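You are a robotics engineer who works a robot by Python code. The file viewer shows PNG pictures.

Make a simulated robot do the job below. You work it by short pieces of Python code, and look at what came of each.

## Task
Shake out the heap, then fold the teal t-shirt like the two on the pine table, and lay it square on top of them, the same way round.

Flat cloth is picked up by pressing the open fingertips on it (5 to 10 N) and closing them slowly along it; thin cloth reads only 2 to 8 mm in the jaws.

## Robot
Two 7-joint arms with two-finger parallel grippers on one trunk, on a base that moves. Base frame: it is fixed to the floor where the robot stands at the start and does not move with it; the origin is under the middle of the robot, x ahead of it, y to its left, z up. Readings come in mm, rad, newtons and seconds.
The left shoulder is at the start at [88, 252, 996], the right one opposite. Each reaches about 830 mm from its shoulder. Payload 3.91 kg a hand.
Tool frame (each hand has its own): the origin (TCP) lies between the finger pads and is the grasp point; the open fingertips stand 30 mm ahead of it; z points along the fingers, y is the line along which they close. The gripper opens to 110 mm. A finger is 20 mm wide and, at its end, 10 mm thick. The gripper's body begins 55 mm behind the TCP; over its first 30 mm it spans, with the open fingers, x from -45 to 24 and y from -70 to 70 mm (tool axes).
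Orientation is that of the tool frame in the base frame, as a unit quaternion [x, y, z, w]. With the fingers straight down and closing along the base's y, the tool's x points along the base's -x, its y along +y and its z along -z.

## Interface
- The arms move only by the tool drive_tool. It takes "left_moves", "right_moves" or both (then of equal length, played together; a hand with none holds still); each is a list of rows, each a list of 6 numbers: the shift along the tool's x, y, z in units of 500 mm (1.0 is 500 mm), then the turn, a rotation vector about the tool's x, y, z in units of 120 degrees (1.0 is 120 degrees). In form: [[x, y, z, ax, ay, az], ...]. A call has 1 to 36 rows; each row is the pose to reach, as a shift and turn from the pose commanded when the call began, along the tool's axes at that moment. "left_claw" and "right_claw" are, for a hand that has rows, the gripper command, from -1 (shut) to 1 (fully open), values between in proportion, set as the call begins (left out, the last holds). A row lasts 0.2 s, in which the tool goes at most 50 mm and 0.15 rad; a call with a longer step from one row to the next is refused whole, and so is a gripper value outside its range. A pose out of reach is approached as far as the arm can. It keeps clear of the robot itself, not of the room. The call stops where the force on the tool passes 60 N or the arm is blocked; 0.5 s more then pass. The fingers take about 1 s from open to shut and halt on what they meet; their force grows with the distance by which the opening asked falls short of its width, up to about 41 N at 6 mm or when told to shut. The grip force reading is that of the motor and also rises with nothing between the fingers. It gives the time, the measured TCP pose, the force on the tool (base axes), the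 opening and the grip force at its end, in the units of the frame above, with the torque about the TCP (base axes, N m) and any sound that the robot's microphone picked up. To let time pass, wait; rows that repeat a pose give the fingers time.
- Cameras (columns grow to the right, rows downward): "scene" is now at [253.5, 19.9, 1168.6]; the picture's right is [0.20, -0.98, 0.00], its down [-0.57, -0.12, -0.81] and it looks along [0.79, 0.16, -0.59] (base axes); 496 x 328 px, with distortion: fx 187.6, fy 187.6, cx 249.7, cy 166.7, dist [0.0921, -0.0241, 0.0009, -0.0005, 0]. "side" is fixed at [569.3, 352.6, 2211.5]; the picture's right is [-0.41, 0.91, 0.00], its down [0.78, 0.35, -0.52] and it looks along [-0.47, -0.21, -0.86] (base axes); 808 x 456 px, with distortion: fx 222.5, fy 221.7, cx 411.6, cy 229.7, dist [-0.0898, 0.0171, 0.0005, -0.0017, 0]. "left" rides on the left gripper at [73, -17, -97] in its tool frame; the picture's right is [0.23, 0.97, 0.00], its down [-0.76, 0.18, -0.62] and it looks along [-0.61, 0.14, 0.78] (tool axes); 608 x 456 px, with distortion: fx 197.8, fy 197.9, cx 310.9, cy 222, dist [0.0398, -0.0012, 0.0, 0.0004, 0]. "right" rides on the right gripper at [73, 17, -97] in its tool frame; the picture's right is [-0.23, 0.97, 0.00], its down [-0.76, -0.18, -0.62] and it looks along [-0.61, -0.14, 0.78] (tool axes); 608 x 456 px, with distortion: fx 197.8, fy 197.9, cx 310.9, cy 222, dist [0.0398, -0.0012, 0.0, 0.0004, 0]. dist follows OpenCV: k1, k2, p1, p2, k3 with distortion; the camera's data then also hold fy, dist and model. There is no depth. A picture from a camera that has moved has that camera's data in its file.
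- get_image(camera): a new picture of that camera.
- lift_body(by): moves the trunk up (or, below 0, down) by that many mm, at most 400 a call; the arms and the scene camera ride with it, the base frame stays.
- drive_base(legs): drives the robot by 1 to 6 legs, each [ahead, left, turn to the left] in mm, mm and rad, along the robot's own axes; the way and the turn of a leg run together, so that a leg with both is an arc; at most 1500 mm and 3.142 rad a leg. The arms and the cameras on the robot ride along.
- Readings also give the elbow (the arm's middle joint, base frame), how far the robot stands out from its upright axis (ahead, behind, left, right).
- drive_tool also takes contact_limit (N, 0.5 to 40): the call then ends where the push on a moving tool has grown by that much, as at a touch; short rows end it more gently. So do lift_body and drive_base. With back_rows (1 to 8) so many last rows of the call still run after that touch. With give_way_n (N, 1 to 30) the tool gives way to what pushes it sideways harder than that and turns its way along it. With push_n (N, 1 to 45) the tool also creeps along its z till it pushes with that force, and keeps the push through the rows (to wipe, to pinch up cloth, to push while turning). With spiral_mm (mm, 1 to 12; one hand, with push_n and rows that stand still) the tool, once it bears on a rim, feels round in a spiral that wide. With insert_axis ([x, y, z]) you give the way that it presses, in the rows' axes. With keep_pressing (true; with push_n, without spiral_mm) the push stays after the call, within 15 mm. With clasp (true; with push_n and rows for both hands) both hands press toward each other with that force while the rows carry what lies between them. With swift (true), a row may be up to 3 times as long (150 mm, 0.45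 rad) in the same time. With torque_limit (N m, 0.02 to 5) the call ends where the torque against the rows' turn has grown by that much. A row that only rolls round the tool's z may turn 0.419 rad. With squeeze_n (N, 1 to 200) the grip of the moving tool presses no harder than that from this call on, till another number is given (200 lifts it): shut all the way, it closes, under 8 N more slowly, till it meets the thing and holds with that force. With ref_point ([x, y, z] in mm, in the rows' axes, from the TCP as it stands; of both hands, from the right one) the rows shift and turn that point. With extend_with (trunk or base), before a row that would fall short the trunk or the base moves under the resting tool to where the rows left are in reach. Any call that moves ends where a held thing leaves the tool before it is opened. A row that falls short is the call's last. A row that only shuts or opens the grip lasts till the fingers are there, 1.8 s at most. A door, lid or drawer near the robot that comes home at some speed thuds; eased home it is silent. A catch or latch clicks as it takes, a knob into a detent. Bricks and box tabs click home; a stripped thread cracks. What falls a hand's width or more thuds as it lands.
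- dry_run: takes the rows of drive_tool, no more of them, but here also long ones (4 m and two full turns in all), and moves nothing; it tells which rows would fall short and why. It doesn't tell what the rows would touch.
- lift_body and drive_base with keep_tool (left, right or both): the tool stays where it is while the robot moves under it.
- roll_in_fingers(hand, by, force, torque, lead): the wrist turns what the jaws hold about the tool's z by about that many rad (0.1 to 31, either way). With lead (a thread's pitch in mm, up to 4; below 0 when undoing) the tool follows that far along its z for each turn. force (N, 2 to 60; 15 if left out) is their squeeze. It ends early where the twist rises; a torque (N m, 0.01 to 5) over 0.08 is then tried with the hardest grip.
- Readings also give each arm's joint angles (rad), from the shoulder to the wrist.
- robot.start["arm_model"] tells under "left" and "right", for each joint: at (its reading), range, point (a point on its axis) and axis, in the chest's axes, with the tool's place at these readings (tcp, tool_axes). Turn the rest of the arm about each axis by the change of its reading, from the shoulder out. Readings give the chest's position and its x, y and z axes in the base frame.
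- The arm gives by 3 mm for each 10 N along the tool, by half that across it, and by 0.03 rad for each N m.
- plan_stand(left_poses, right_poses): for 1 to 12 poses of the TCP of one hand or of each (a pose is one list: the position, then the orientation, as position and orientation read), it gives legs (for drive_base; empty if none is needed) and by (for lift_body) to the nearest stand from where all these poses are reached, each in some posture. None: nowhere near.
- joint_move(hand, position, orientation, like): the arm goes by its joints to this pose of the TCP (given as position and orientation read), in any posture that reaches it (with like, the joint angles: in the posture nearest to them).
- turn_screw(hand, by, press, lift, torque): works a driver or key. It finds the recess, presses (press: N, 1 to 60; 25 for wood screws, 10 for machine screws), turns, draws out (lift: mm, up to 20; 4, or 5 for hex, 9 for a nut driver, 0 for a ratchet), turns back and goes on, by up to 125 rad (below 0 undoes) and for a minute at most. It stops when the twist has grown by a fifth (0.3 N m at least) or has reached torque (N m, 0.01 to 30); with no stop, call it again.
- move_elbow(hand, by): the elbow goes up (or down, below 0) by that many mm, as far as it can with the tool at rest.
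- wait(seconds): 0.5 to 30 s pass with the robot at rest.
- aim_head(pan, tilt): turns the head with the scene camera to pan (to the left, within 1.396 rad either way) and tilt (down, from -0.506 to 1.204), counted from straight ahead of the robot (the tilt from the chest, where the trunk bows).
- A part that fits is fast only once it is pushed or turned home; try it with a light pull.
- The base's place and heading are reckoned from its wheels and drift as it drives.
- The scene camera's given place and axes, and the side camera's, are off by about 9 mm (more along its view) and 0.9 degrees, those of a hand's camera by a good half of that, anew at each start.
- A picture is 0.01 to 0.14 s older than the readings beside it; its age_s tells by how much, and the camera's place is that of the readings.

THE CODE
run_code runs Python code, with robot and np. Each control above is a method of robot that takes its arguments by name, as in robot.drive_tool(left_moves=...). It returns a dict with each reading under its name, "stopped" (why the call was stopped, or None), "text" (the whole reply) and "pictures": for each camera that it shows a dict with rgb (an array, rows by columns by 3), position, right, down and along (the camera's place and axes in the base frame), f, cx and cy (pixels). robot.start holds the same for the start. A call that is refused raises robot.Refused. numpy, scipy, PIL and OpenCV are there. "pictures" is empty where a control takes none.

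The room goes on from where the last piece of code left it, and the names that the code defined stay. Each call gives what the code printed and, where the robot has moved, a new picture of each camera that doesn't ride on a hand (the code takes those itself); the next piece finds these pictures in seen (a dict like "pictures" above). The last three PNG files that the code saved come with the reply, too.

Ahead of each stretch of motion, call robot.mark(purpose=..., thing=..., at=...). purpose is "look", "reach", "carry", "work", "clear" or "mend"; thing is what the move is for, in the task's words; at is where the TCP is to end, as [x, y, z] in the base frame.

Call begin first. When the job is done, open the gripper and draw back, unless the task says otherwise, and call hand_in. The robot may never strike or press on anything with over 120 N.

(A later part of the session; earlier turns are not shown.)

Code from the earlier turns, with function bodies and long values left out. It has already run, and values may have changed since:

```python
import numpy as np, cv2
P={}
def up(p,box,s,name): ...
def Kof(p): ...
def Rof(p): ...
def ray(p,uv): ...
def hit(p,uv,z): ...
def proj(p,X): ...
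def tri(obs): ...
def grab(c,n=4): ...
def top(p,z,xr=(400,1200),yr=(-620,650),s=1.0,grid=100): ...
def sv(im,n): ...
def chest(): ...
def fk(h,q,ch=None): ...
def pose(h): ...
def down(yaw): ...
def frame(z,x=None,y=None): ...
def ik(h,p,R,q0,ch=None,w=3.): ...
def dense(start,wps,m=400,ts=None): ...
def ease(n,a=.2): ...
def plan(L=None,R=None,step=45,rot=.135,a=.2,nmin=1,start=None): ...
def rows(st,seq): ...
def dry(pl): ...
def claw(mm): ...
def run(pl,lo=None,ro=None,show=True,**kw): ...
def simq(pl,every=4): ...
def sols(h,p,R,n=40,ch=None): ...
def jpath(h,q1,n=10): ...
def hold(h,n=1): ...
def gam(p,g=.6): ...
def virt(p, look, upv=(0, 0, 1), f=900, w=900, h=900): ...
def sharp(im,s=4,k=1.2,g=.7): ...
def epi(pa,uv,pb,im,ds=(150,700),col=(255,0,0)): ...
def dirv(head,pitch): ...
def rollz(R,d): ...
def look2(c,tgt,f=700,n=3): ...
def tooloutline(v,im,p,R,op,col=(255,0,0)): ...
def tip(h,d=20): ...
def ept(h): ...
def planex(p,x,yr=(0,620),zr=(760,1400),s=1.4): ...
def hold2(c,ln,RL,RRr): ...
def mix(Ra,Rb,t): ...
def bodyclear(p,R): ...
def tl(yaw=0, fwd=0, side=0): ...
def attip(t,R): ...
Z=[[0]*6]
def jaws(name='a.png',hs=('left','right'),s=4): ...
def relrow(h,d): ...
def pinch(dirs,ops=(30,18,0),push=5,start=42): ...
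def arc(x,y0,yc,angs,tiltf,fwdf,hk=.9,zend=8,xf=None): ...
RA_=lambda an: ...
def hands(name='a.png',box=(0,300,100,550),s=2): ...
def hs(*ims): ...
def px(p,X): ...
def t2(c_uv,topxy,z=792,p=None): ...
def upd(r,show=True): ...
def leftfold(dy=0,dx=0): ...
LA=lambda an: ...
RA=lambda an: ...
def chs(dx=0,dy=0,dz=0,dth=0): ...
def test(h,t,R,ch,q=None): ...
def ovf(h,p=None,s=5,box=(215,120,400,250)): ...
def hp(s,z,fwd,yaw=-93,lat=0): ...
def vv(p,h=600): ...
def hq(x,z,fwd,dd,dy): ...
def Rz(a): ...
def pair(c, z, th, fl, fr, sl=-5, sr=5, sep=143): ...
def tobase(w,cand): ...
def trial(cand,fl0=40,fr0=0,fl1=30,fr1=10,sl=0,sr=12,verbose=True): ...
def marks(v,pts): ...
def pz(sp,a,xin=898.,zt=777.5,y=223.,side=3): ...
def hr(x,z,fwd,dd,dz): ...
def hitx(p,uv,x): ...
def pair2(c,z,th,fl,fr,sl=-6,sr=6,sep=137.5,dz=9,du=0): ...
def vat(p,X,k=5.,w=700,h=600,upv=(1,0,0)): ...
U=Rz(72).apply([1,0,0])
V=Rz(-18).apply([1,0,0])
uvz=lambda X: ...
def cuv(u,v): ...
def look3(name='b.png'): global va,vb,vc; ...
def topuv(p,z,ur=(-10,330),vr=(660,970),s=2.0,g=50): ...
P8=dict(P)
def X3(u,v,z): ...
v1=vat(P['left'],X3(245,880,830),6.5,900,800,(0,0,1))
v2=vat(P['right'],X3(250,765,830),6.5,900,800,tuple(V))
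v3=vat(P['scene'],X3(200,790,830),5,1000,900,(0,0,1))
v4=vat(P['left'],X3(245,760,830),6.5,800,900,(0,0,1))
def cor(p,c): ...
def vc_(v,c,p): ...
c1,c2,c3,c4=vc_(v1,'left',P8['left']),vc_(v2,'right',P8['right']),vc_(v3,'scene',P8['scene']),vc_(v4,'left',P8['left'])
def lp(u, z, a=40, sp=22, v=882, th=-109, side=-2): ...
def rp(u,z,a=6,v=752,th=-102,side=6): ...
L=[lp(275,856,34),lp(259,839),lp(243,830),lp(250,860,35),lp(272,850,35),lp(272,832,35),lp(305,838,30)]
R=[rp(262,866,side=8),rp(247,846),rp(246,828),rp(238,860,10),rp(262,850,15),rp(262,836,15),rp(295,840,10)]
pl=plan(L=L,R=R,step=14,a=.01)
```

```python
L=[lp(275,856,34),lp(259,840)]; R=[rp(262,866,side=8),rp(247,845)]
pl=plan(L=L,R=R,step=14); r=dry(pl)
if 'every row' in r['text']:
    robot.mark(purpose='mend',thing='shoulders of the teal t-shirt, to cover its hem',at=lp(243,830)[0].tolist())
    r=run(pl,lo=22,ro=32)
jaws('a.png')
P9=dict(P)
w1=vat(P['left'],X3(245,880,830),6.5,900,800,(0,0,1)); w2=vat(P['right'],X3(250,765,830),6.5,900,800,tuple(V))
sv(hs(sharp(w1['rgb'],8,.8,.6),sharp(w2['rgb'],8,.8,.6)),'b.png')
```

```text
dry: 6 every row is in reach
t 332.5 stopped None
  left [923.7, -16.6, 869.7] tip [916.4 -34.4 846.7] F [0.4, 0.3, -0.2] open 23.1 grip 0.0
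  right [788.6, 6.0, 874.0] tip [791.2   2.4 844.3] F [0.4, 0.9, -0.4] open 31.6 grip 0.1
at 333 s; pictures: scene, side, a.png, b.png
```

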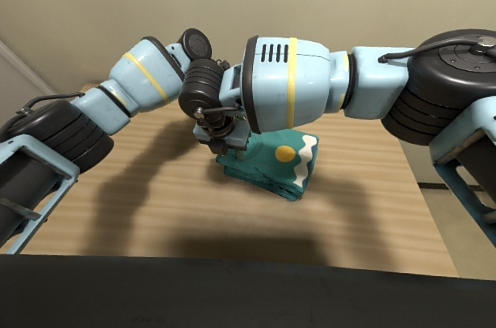

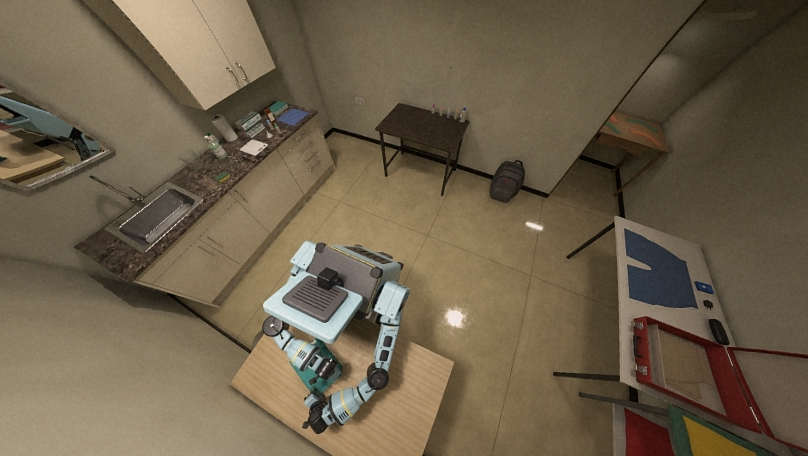

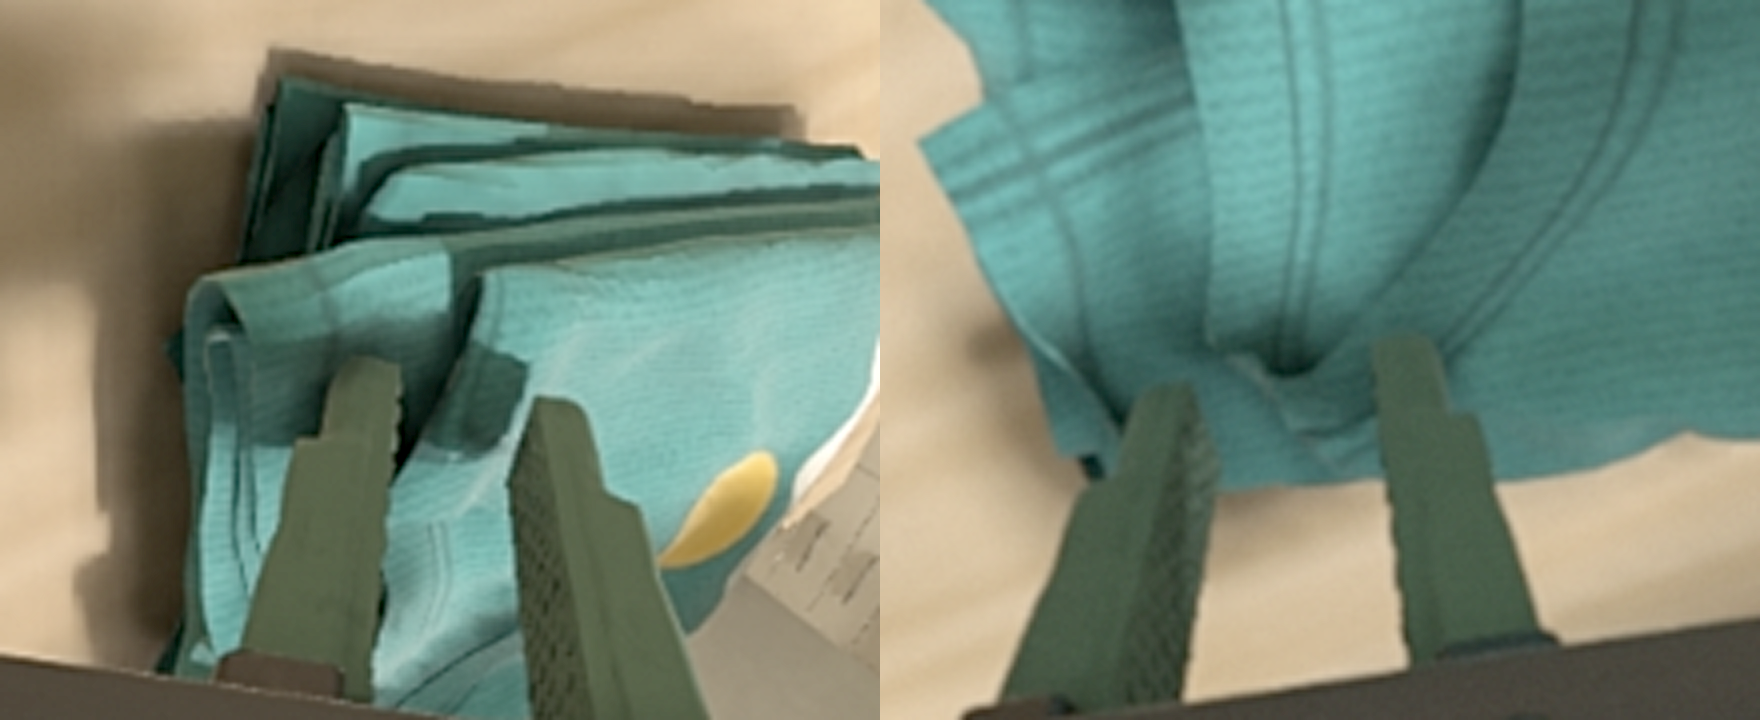

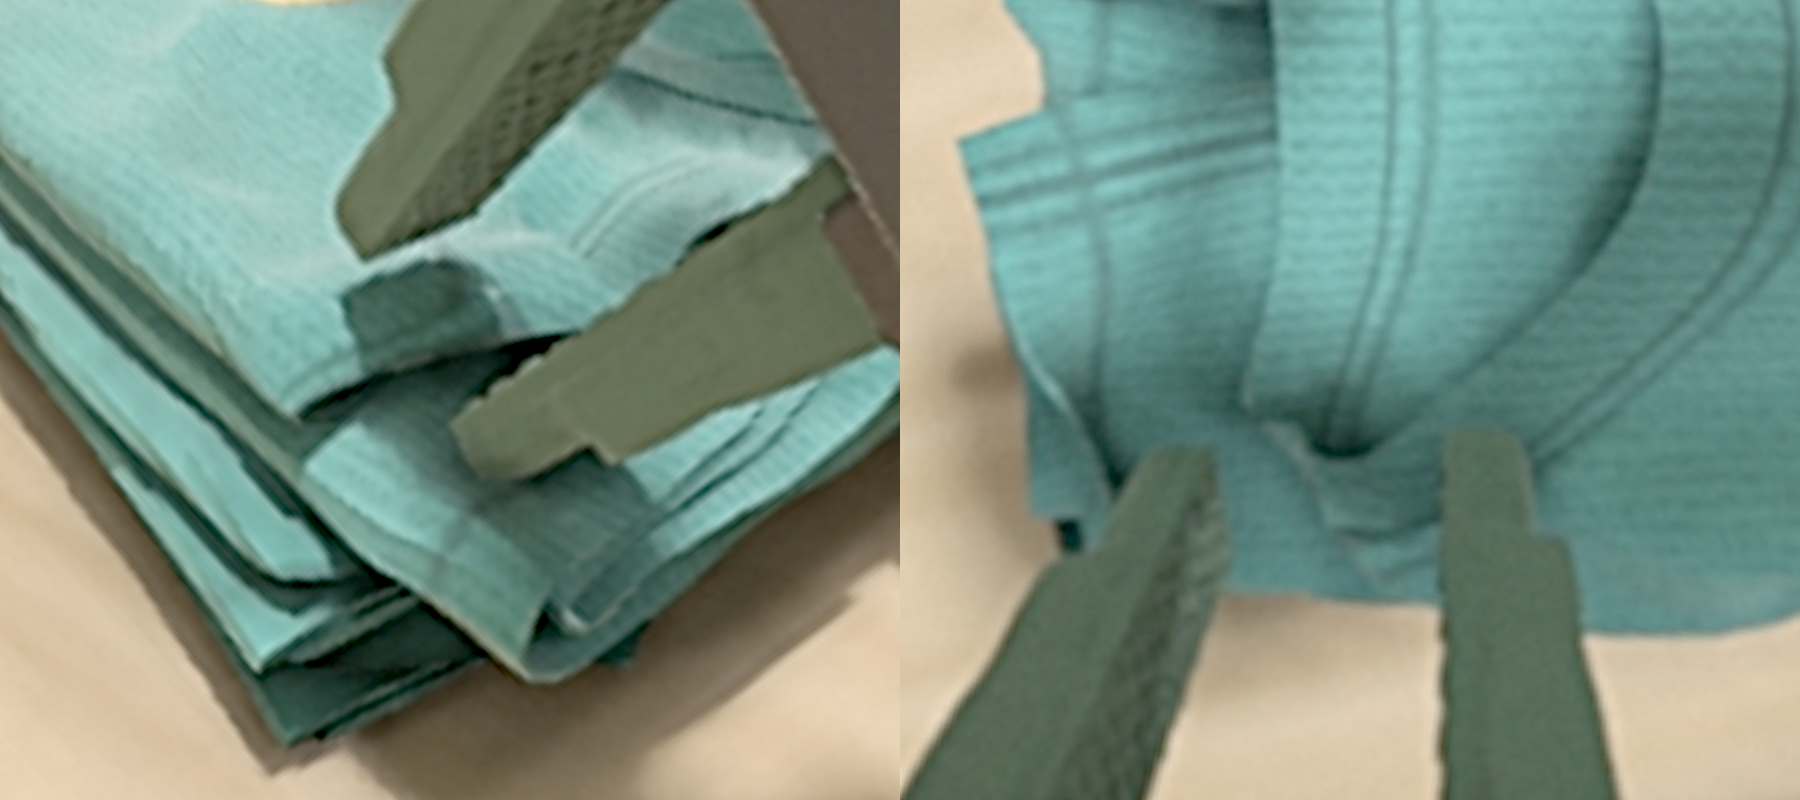

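```python
d1,d2=vc_(w1,'left',P9['left']),vc_(w2,'right',P9['right'])
print(np.array(c1['position'])-d1['position'],np.array(c2['position'])-d2['position'])
for k,o in {'far shoulder corner':[(c1,(283,425)),(d1,(287,418))],'stack lower corner':[(c1,(255,660)),(d1,(258,668))],'near junction':[(c2,(445,450)),(d2,(440,455))],'near collar tip':[(c2,(350,395)),(d2,(348,405))],'flap corner':[(c2,(72,137)),(d2,(62,140))],'stitch x seam':[(c2,(195,160)),(d2,(183,165))],'band x flap edge':[(c2,(390,85)),(d2,(375,85))],'near hem corner':[(c2,(105,555)),(d2,(133,518))]}.items():
    X,e=tri(o); print(k,uvz(X),X[2],e)
sv(hs(*[topuv(cor(P9[c],c),835,(190,320),(700,930),4,10) for c in('left','right')]),'b.png')
```

```text
[12.06865 20.98015 53.66832] [ 3.59392 48.1595  38.87074]
far shoulder corner (243.9, 908.4) 836.8 [0.0, 0.0]
stack lower corner (263.0, 927.0) 817.1 [0.5, 0.5]
near junction (246.9, 755.1) 834.0 [0.2, 0.2]
near collar tip (261.0, 763.6) 833.6 [0.8, 0.8]
flap corner (299.3, 801.8) 835.0 [0.1, 0.1]
stitch x seam (282.9, 798.6) 834.3 [0.1, 0.1]
band x flap edge (255.4, 809.2) 836.0 [0.0, 0.0]
near hem corner (298.1, 739.9) 824.4 [0.4, 0.4]
at 333 s; pictures: b.png
```

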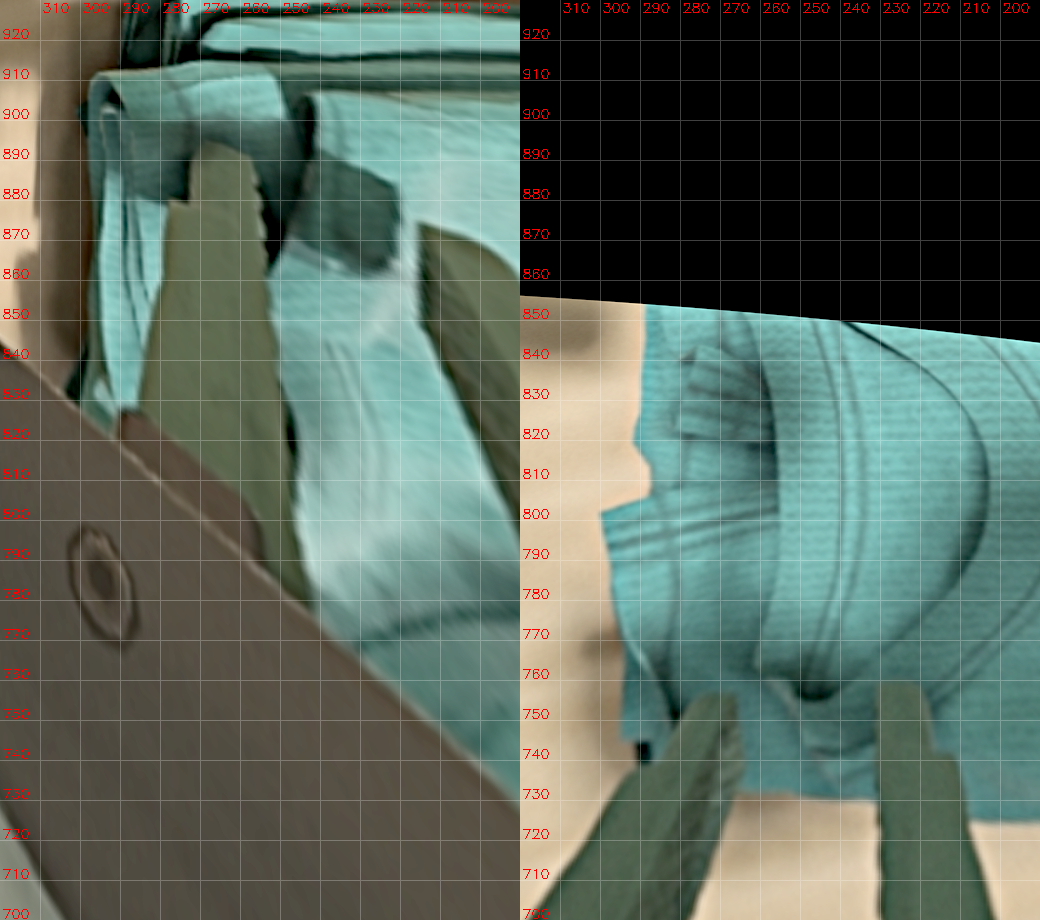

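```python
L=[lp(255,832.5),lp(244,831)]; R=[rp(249,840,v=753.5),rp(249,835,v=753.5)]
pl=plan(L=L,R=R,step=6); r=dry(pl)
if 'every row' in r['text']:
    r=run(pl)
    if not r['stopped']: r=upd(robot.drive_tool(right_moves=Z*6,push_n=3))
print(uvz(tip('left',30)),uvz(tip('right',30)))
jaws('a.png')
w1=vat(P['left'],X3(245,880,830),6.5,900,800,(0,0,1)); w3=vat(grab('scene',6),X3(245,760,830),7,900,800,(0,0,1))
sv(hs(sharp(w1['rgb'],8,.8,.6),sharp(w3['rgb'],10,.8,.55)),'b.png')
```

```text
dry: 4 every row is in reach
t 335.0 stopped None
  left [918.4, -31.1, 863.1] tip [911.2 -48.9 840. ] F [-0.9, -1.3, 3.5] open 21.1 grip 0.0
  right [791.8, 7.8, 865.3] tip [794.1   4.1 835.6] F [0.6, 0.4, -0.3] open 31.6 grip 0.0
t 336.5 stopped None
  left [918.4, -31.1, 863.1] tip [911.2 -48.9 840.1] F [-0.6, -1.4, 3.4] open 21.0 grip 0.1
  right [792.3, 6.7, 857.6] tip [794.6   3.  827.9] F [0.1, 0.6, 0.2] open 31.6 grip 0.1
(235.1, 881.7) (248.4, 754.8)
at 337 s; pictures: scene, side, a.png, b.png
```

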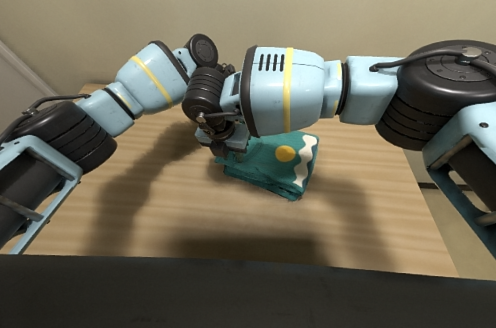

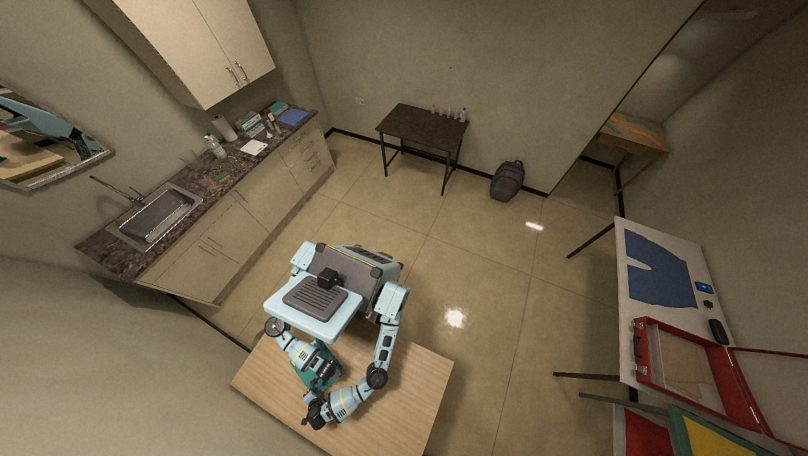

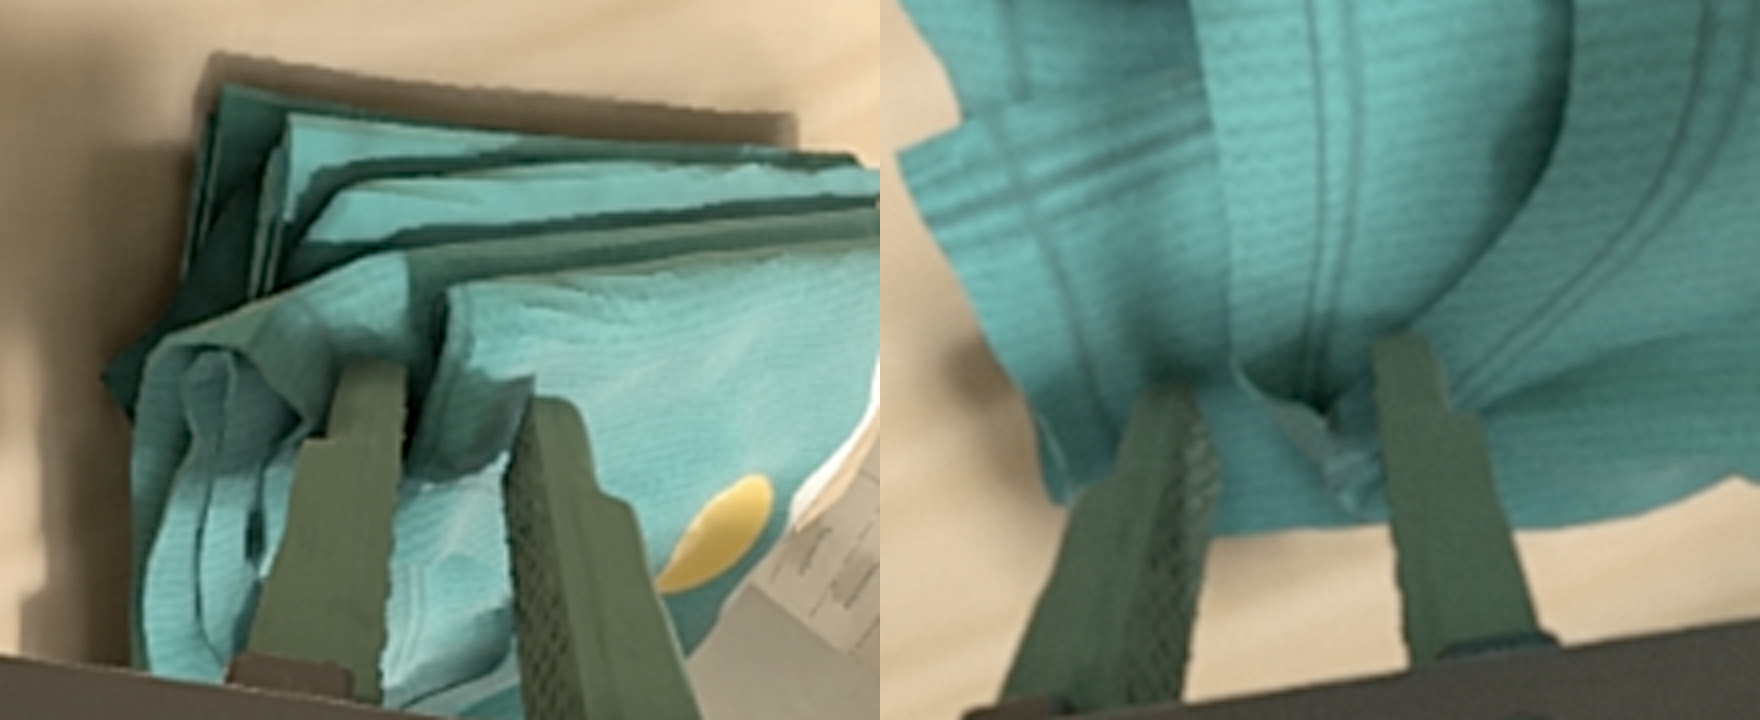

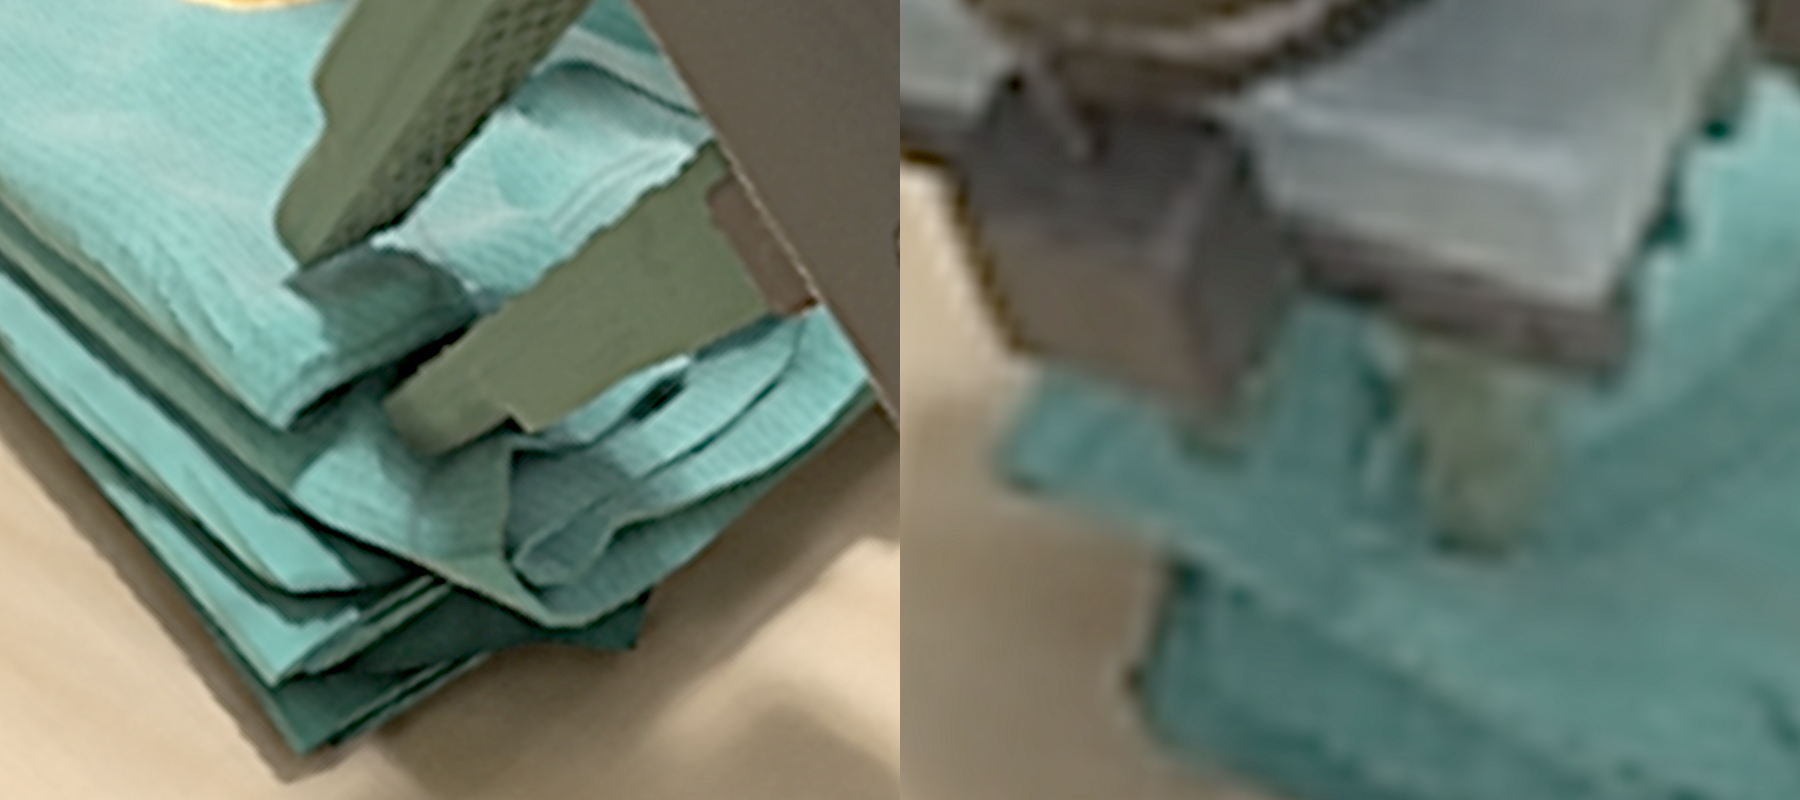

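```python
Lp=lambda u,z,a=40,v=882: attip(X3(u,v,z),Rz(-109)*tl(-90,a,-2))
pl=plan(L=[Lp(233.5,839.5)],R=[rp(241.5,828.8,3,v=755.5)],nmin=2,a=.01)
r=run(pl,lo=12,ro=18)
jaws('b.png')
pl=plan(L=[Lp(233,839.5)],R=[rp(234.5,829.2,2,v=756)],nmin=2,a=.01)
if not r['stopped']:
    r=run(pl,lo=0,ro=0,show=False)
    r=upd(robot.drive_tool(left_moves=Z,right_moves=Z))
jaws('a.png')
```

```text
t 337.6 stopped None
  left [919.0, -30.7, 861.1] tip [911.6 -48.5 838.1] F [0.6, 1.1, 0.2] open 9.9 grip 0.4
  right [790.1, -1.4, 858.6] tip [792.9  -3.7 828.8] F [0.2, 0.7, 0.1] open 17.6 grip 0.1
t 338.9 stopped None
  left [917.6, -33.8, 862.5] tip [910.4 -51.7 839.5] F [0.0, 0.2, 0.6] open 2.8 grip 11.8
  right [788.6, -9.3, 858.6] tip [791.4 -10.9 828.8] F [0.2, 0.6, 0.8] open 2.4 grip 41.2
at 339 s; pictures: scene, side, b.png, a.png
```

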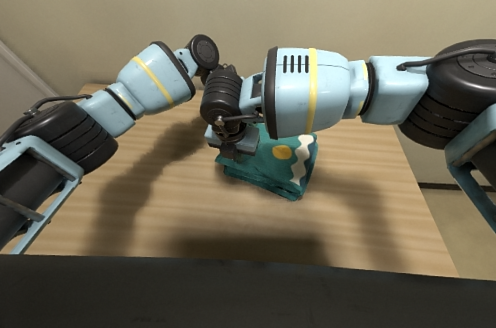

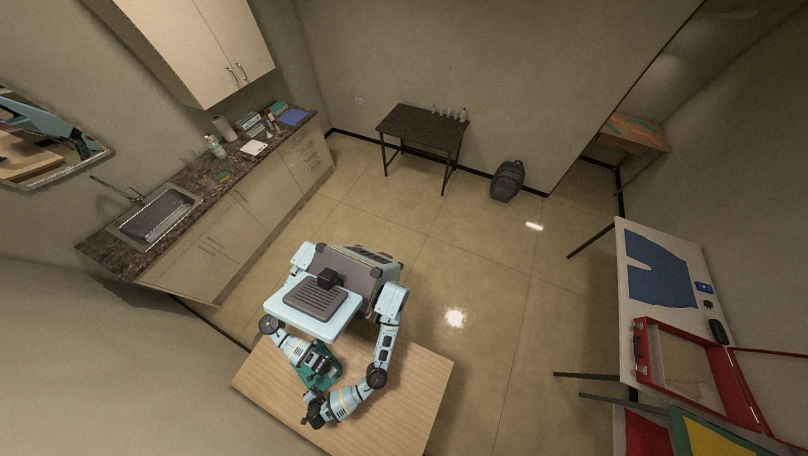

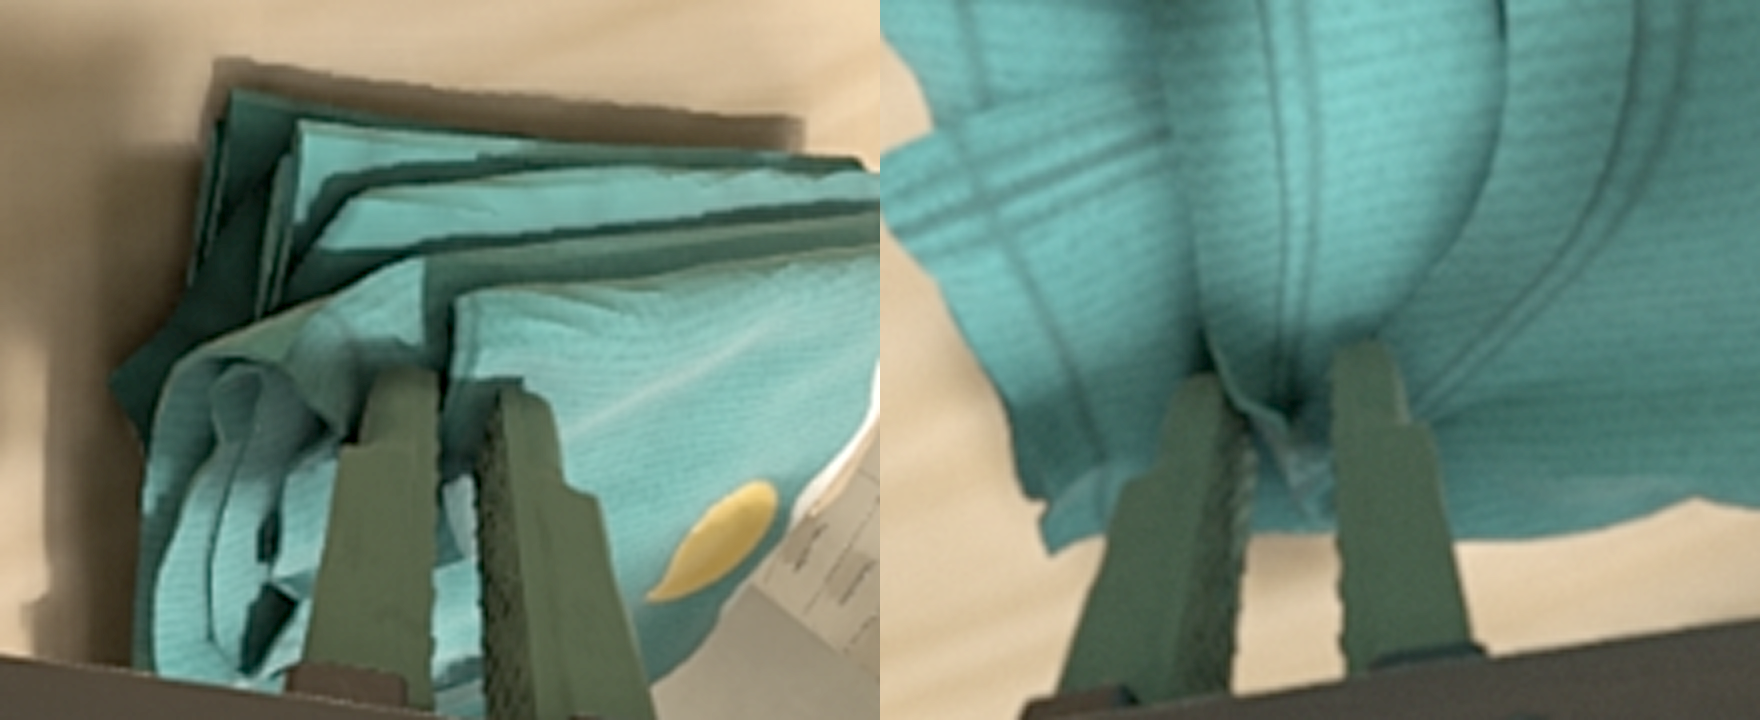

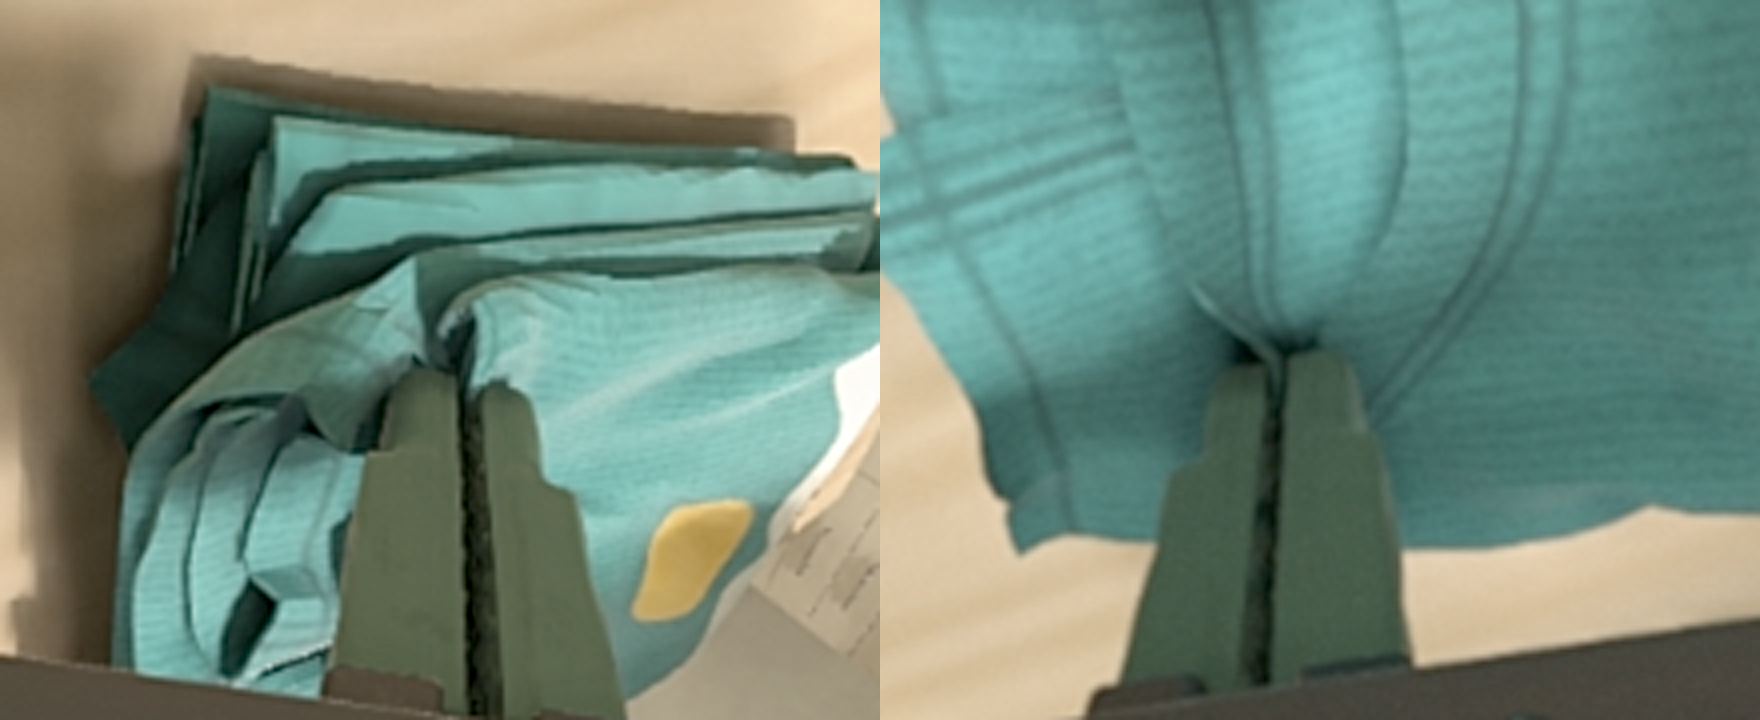

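```python
P['scene']=grab('scene',6); s0=topuv(cor(P['scene'],'scene'),835,s=1.8)
pl=plan(L=[Lp(238,864,38)],R=[rp(238,856,8,v=756)],step=9)
r=run(pl)
jaws('a.png')
P['scene']=grab('scene',6)
sv(hs(s0,topuv(cor(P['scene'],'scene'),835,s=1.8)),'b.png')
sv(cv2.resize(np.hstack([gam(P[h],.7)['rgb'] for h in('left','right')]),None,fx=1.5,fy=1.5,interpolation=cv2.INTER_CUBIC),'c.png')
```

```text
t 340.1 stopped None
  left [919.4, -28.5, 886.9] tip [912.4 -45.7 863.3] F [0.0, -0.4, -0.7] open 2.8 grip 11.6
  right [790.5, -1.6, 886.1] tip [792.5  -6.3 856.5] F [0.1, 0.9, -0.6] open 2.4 grip 40.9
at 341 s; pictures: scene, side, a.png, b.png, c.png
```

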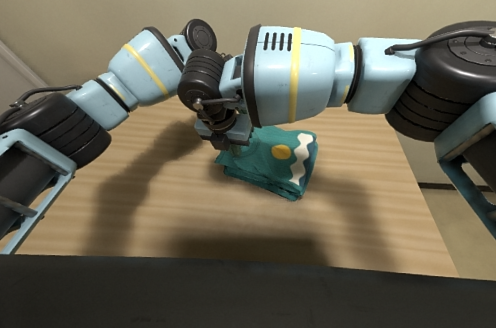

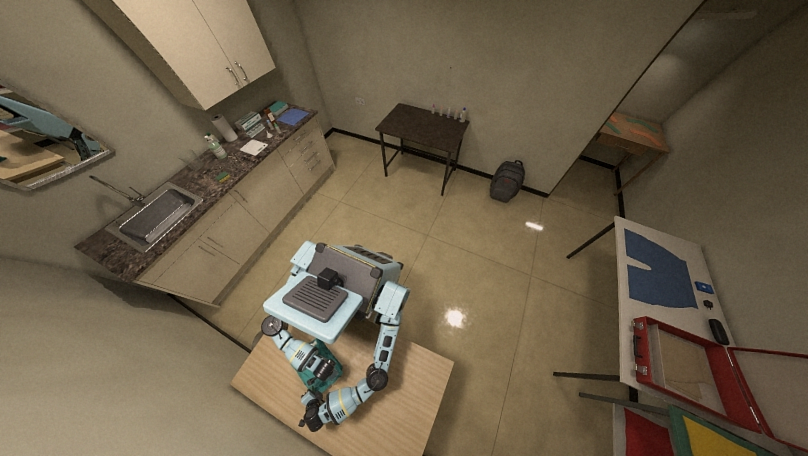

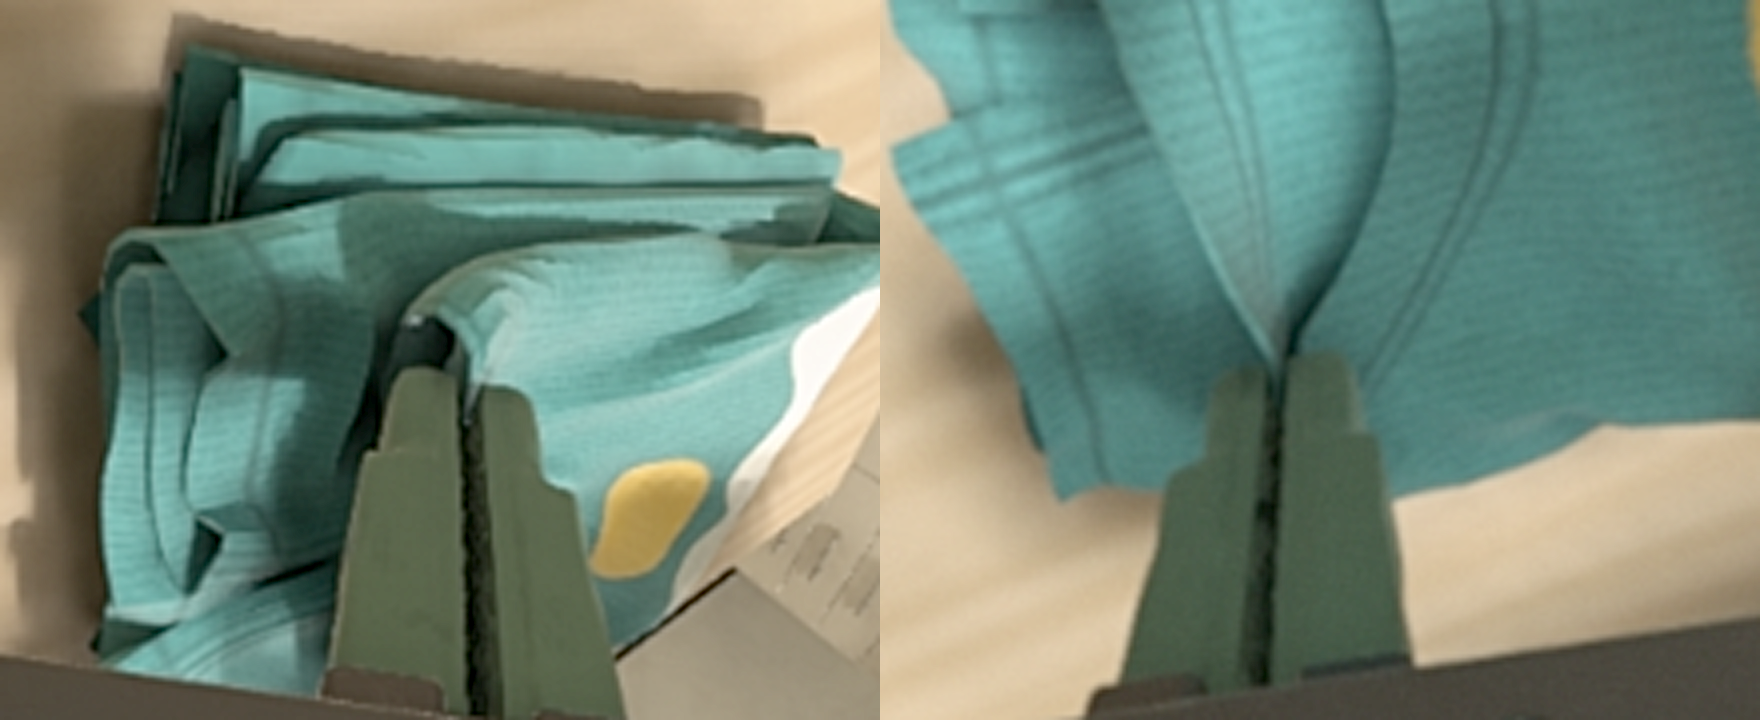

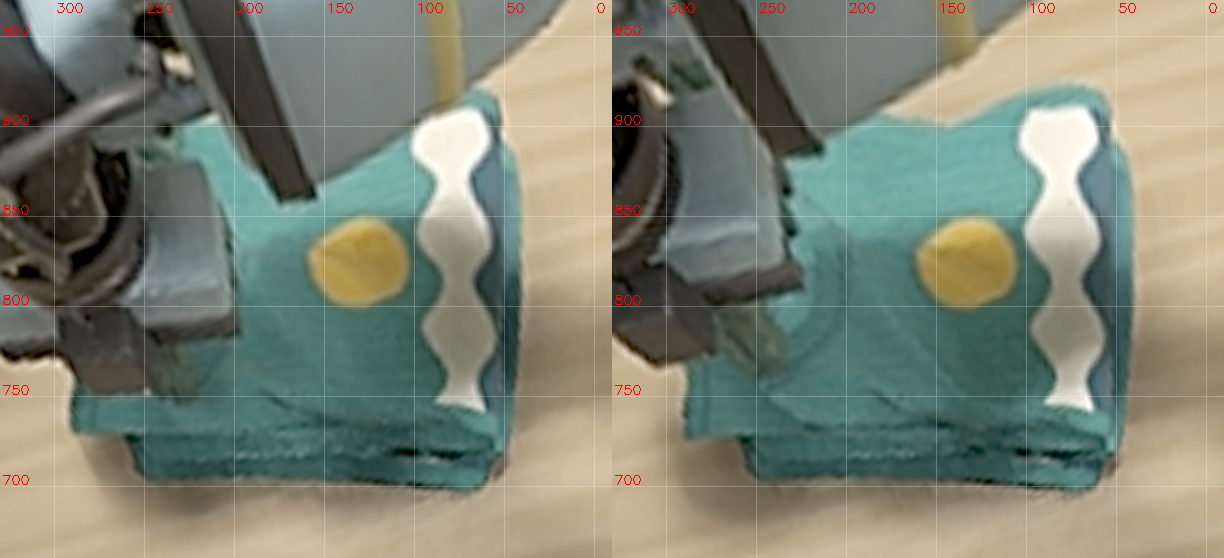

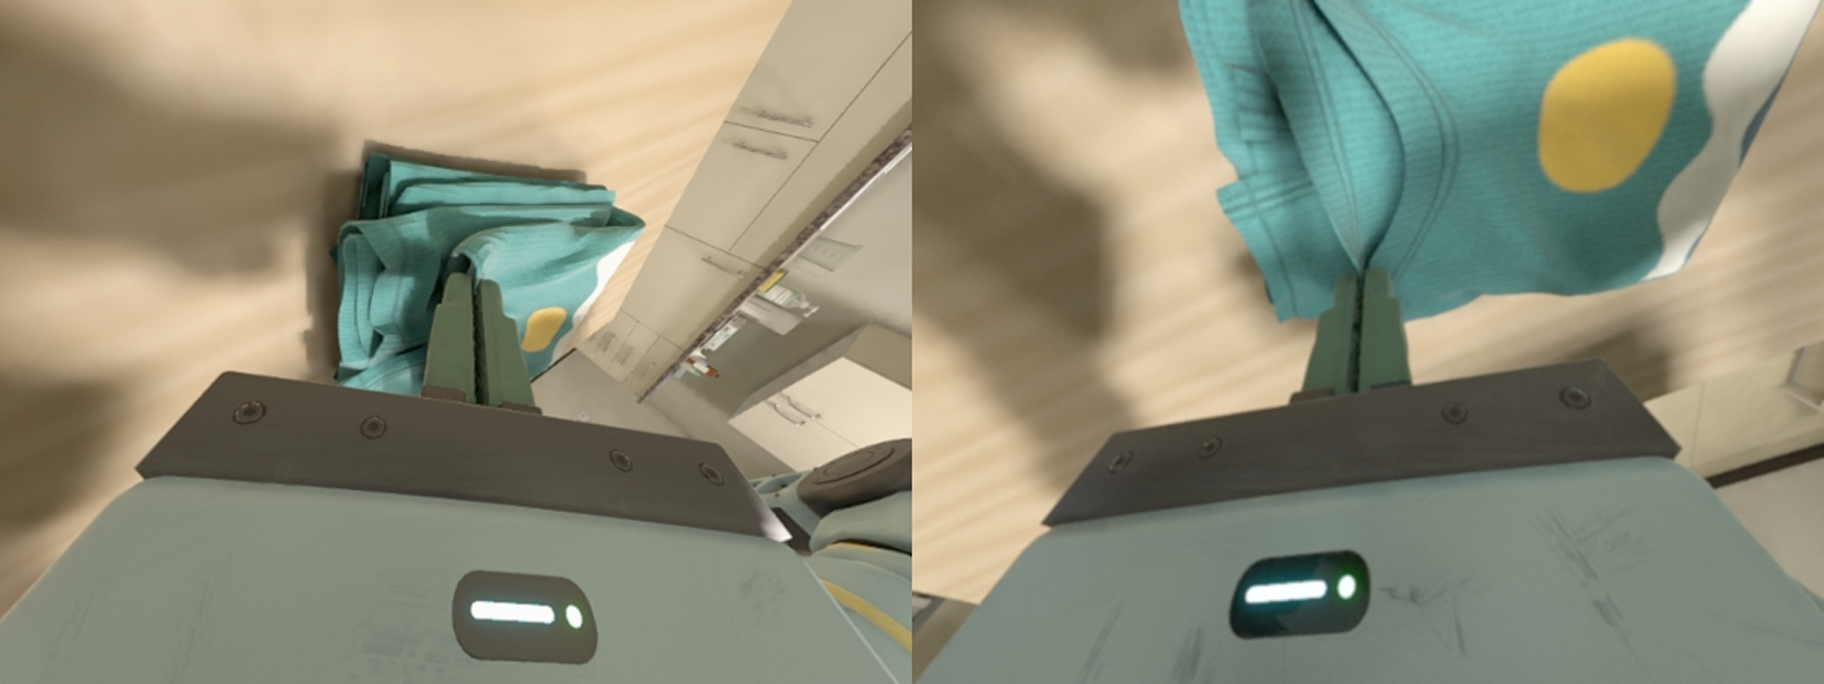

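```python
L=[Lp(252,866,38,883),Lp(262,857,38,884),Lp(264,844,38,884)]; R=[rp(252,860,12,v=755.5),rp(261,852,15,v=755),rp(262,839,16,v=755)]
pl=plan(L=L,R=R,step=7,a=.25); r=dry(pl)
if 'every row' in r['text']:
    robot.mark(purpose='mend',thing='shoulders of the teal t-shirt, to cover its hem',at=L[-1][0].tolist())
    r=run(pl)
jaws('a.png')
P['scene']=grab('scene',6)
vs=virt(P['scene'],(790,-110,840),(0,0,1),f=1500,w=900,h=650)
sv(hs(topuv(cor(P['scene'],'scene'),835,s=2),sharp(vs['rgb'],8,.8,.65)),'b.png')
sv(cv2.resize(np.hstack([gam(P[h],.7)['rgb'] for h in('left','right')]),None,fx=1.5,fy=1.5,interpolation=cv2.INTER_CUBIC),'c.png')
```

```text
dry: 9 every row is in reach
t 343.0 stopped None
  left [929.3, -4.7, 867.5] tip [922.3 -21.9 844. ] F [-0.3, -0.4, -0.2] open 2.8 grip 11.8
  right [797.2, 24.7, 867.4] tip [798.7  16.  838.7] F [0.6, 1.0, -1.1] open 2.4 grip 41.2
at 345 s; pictures: scene, side, a.png, b.png, c.png
```

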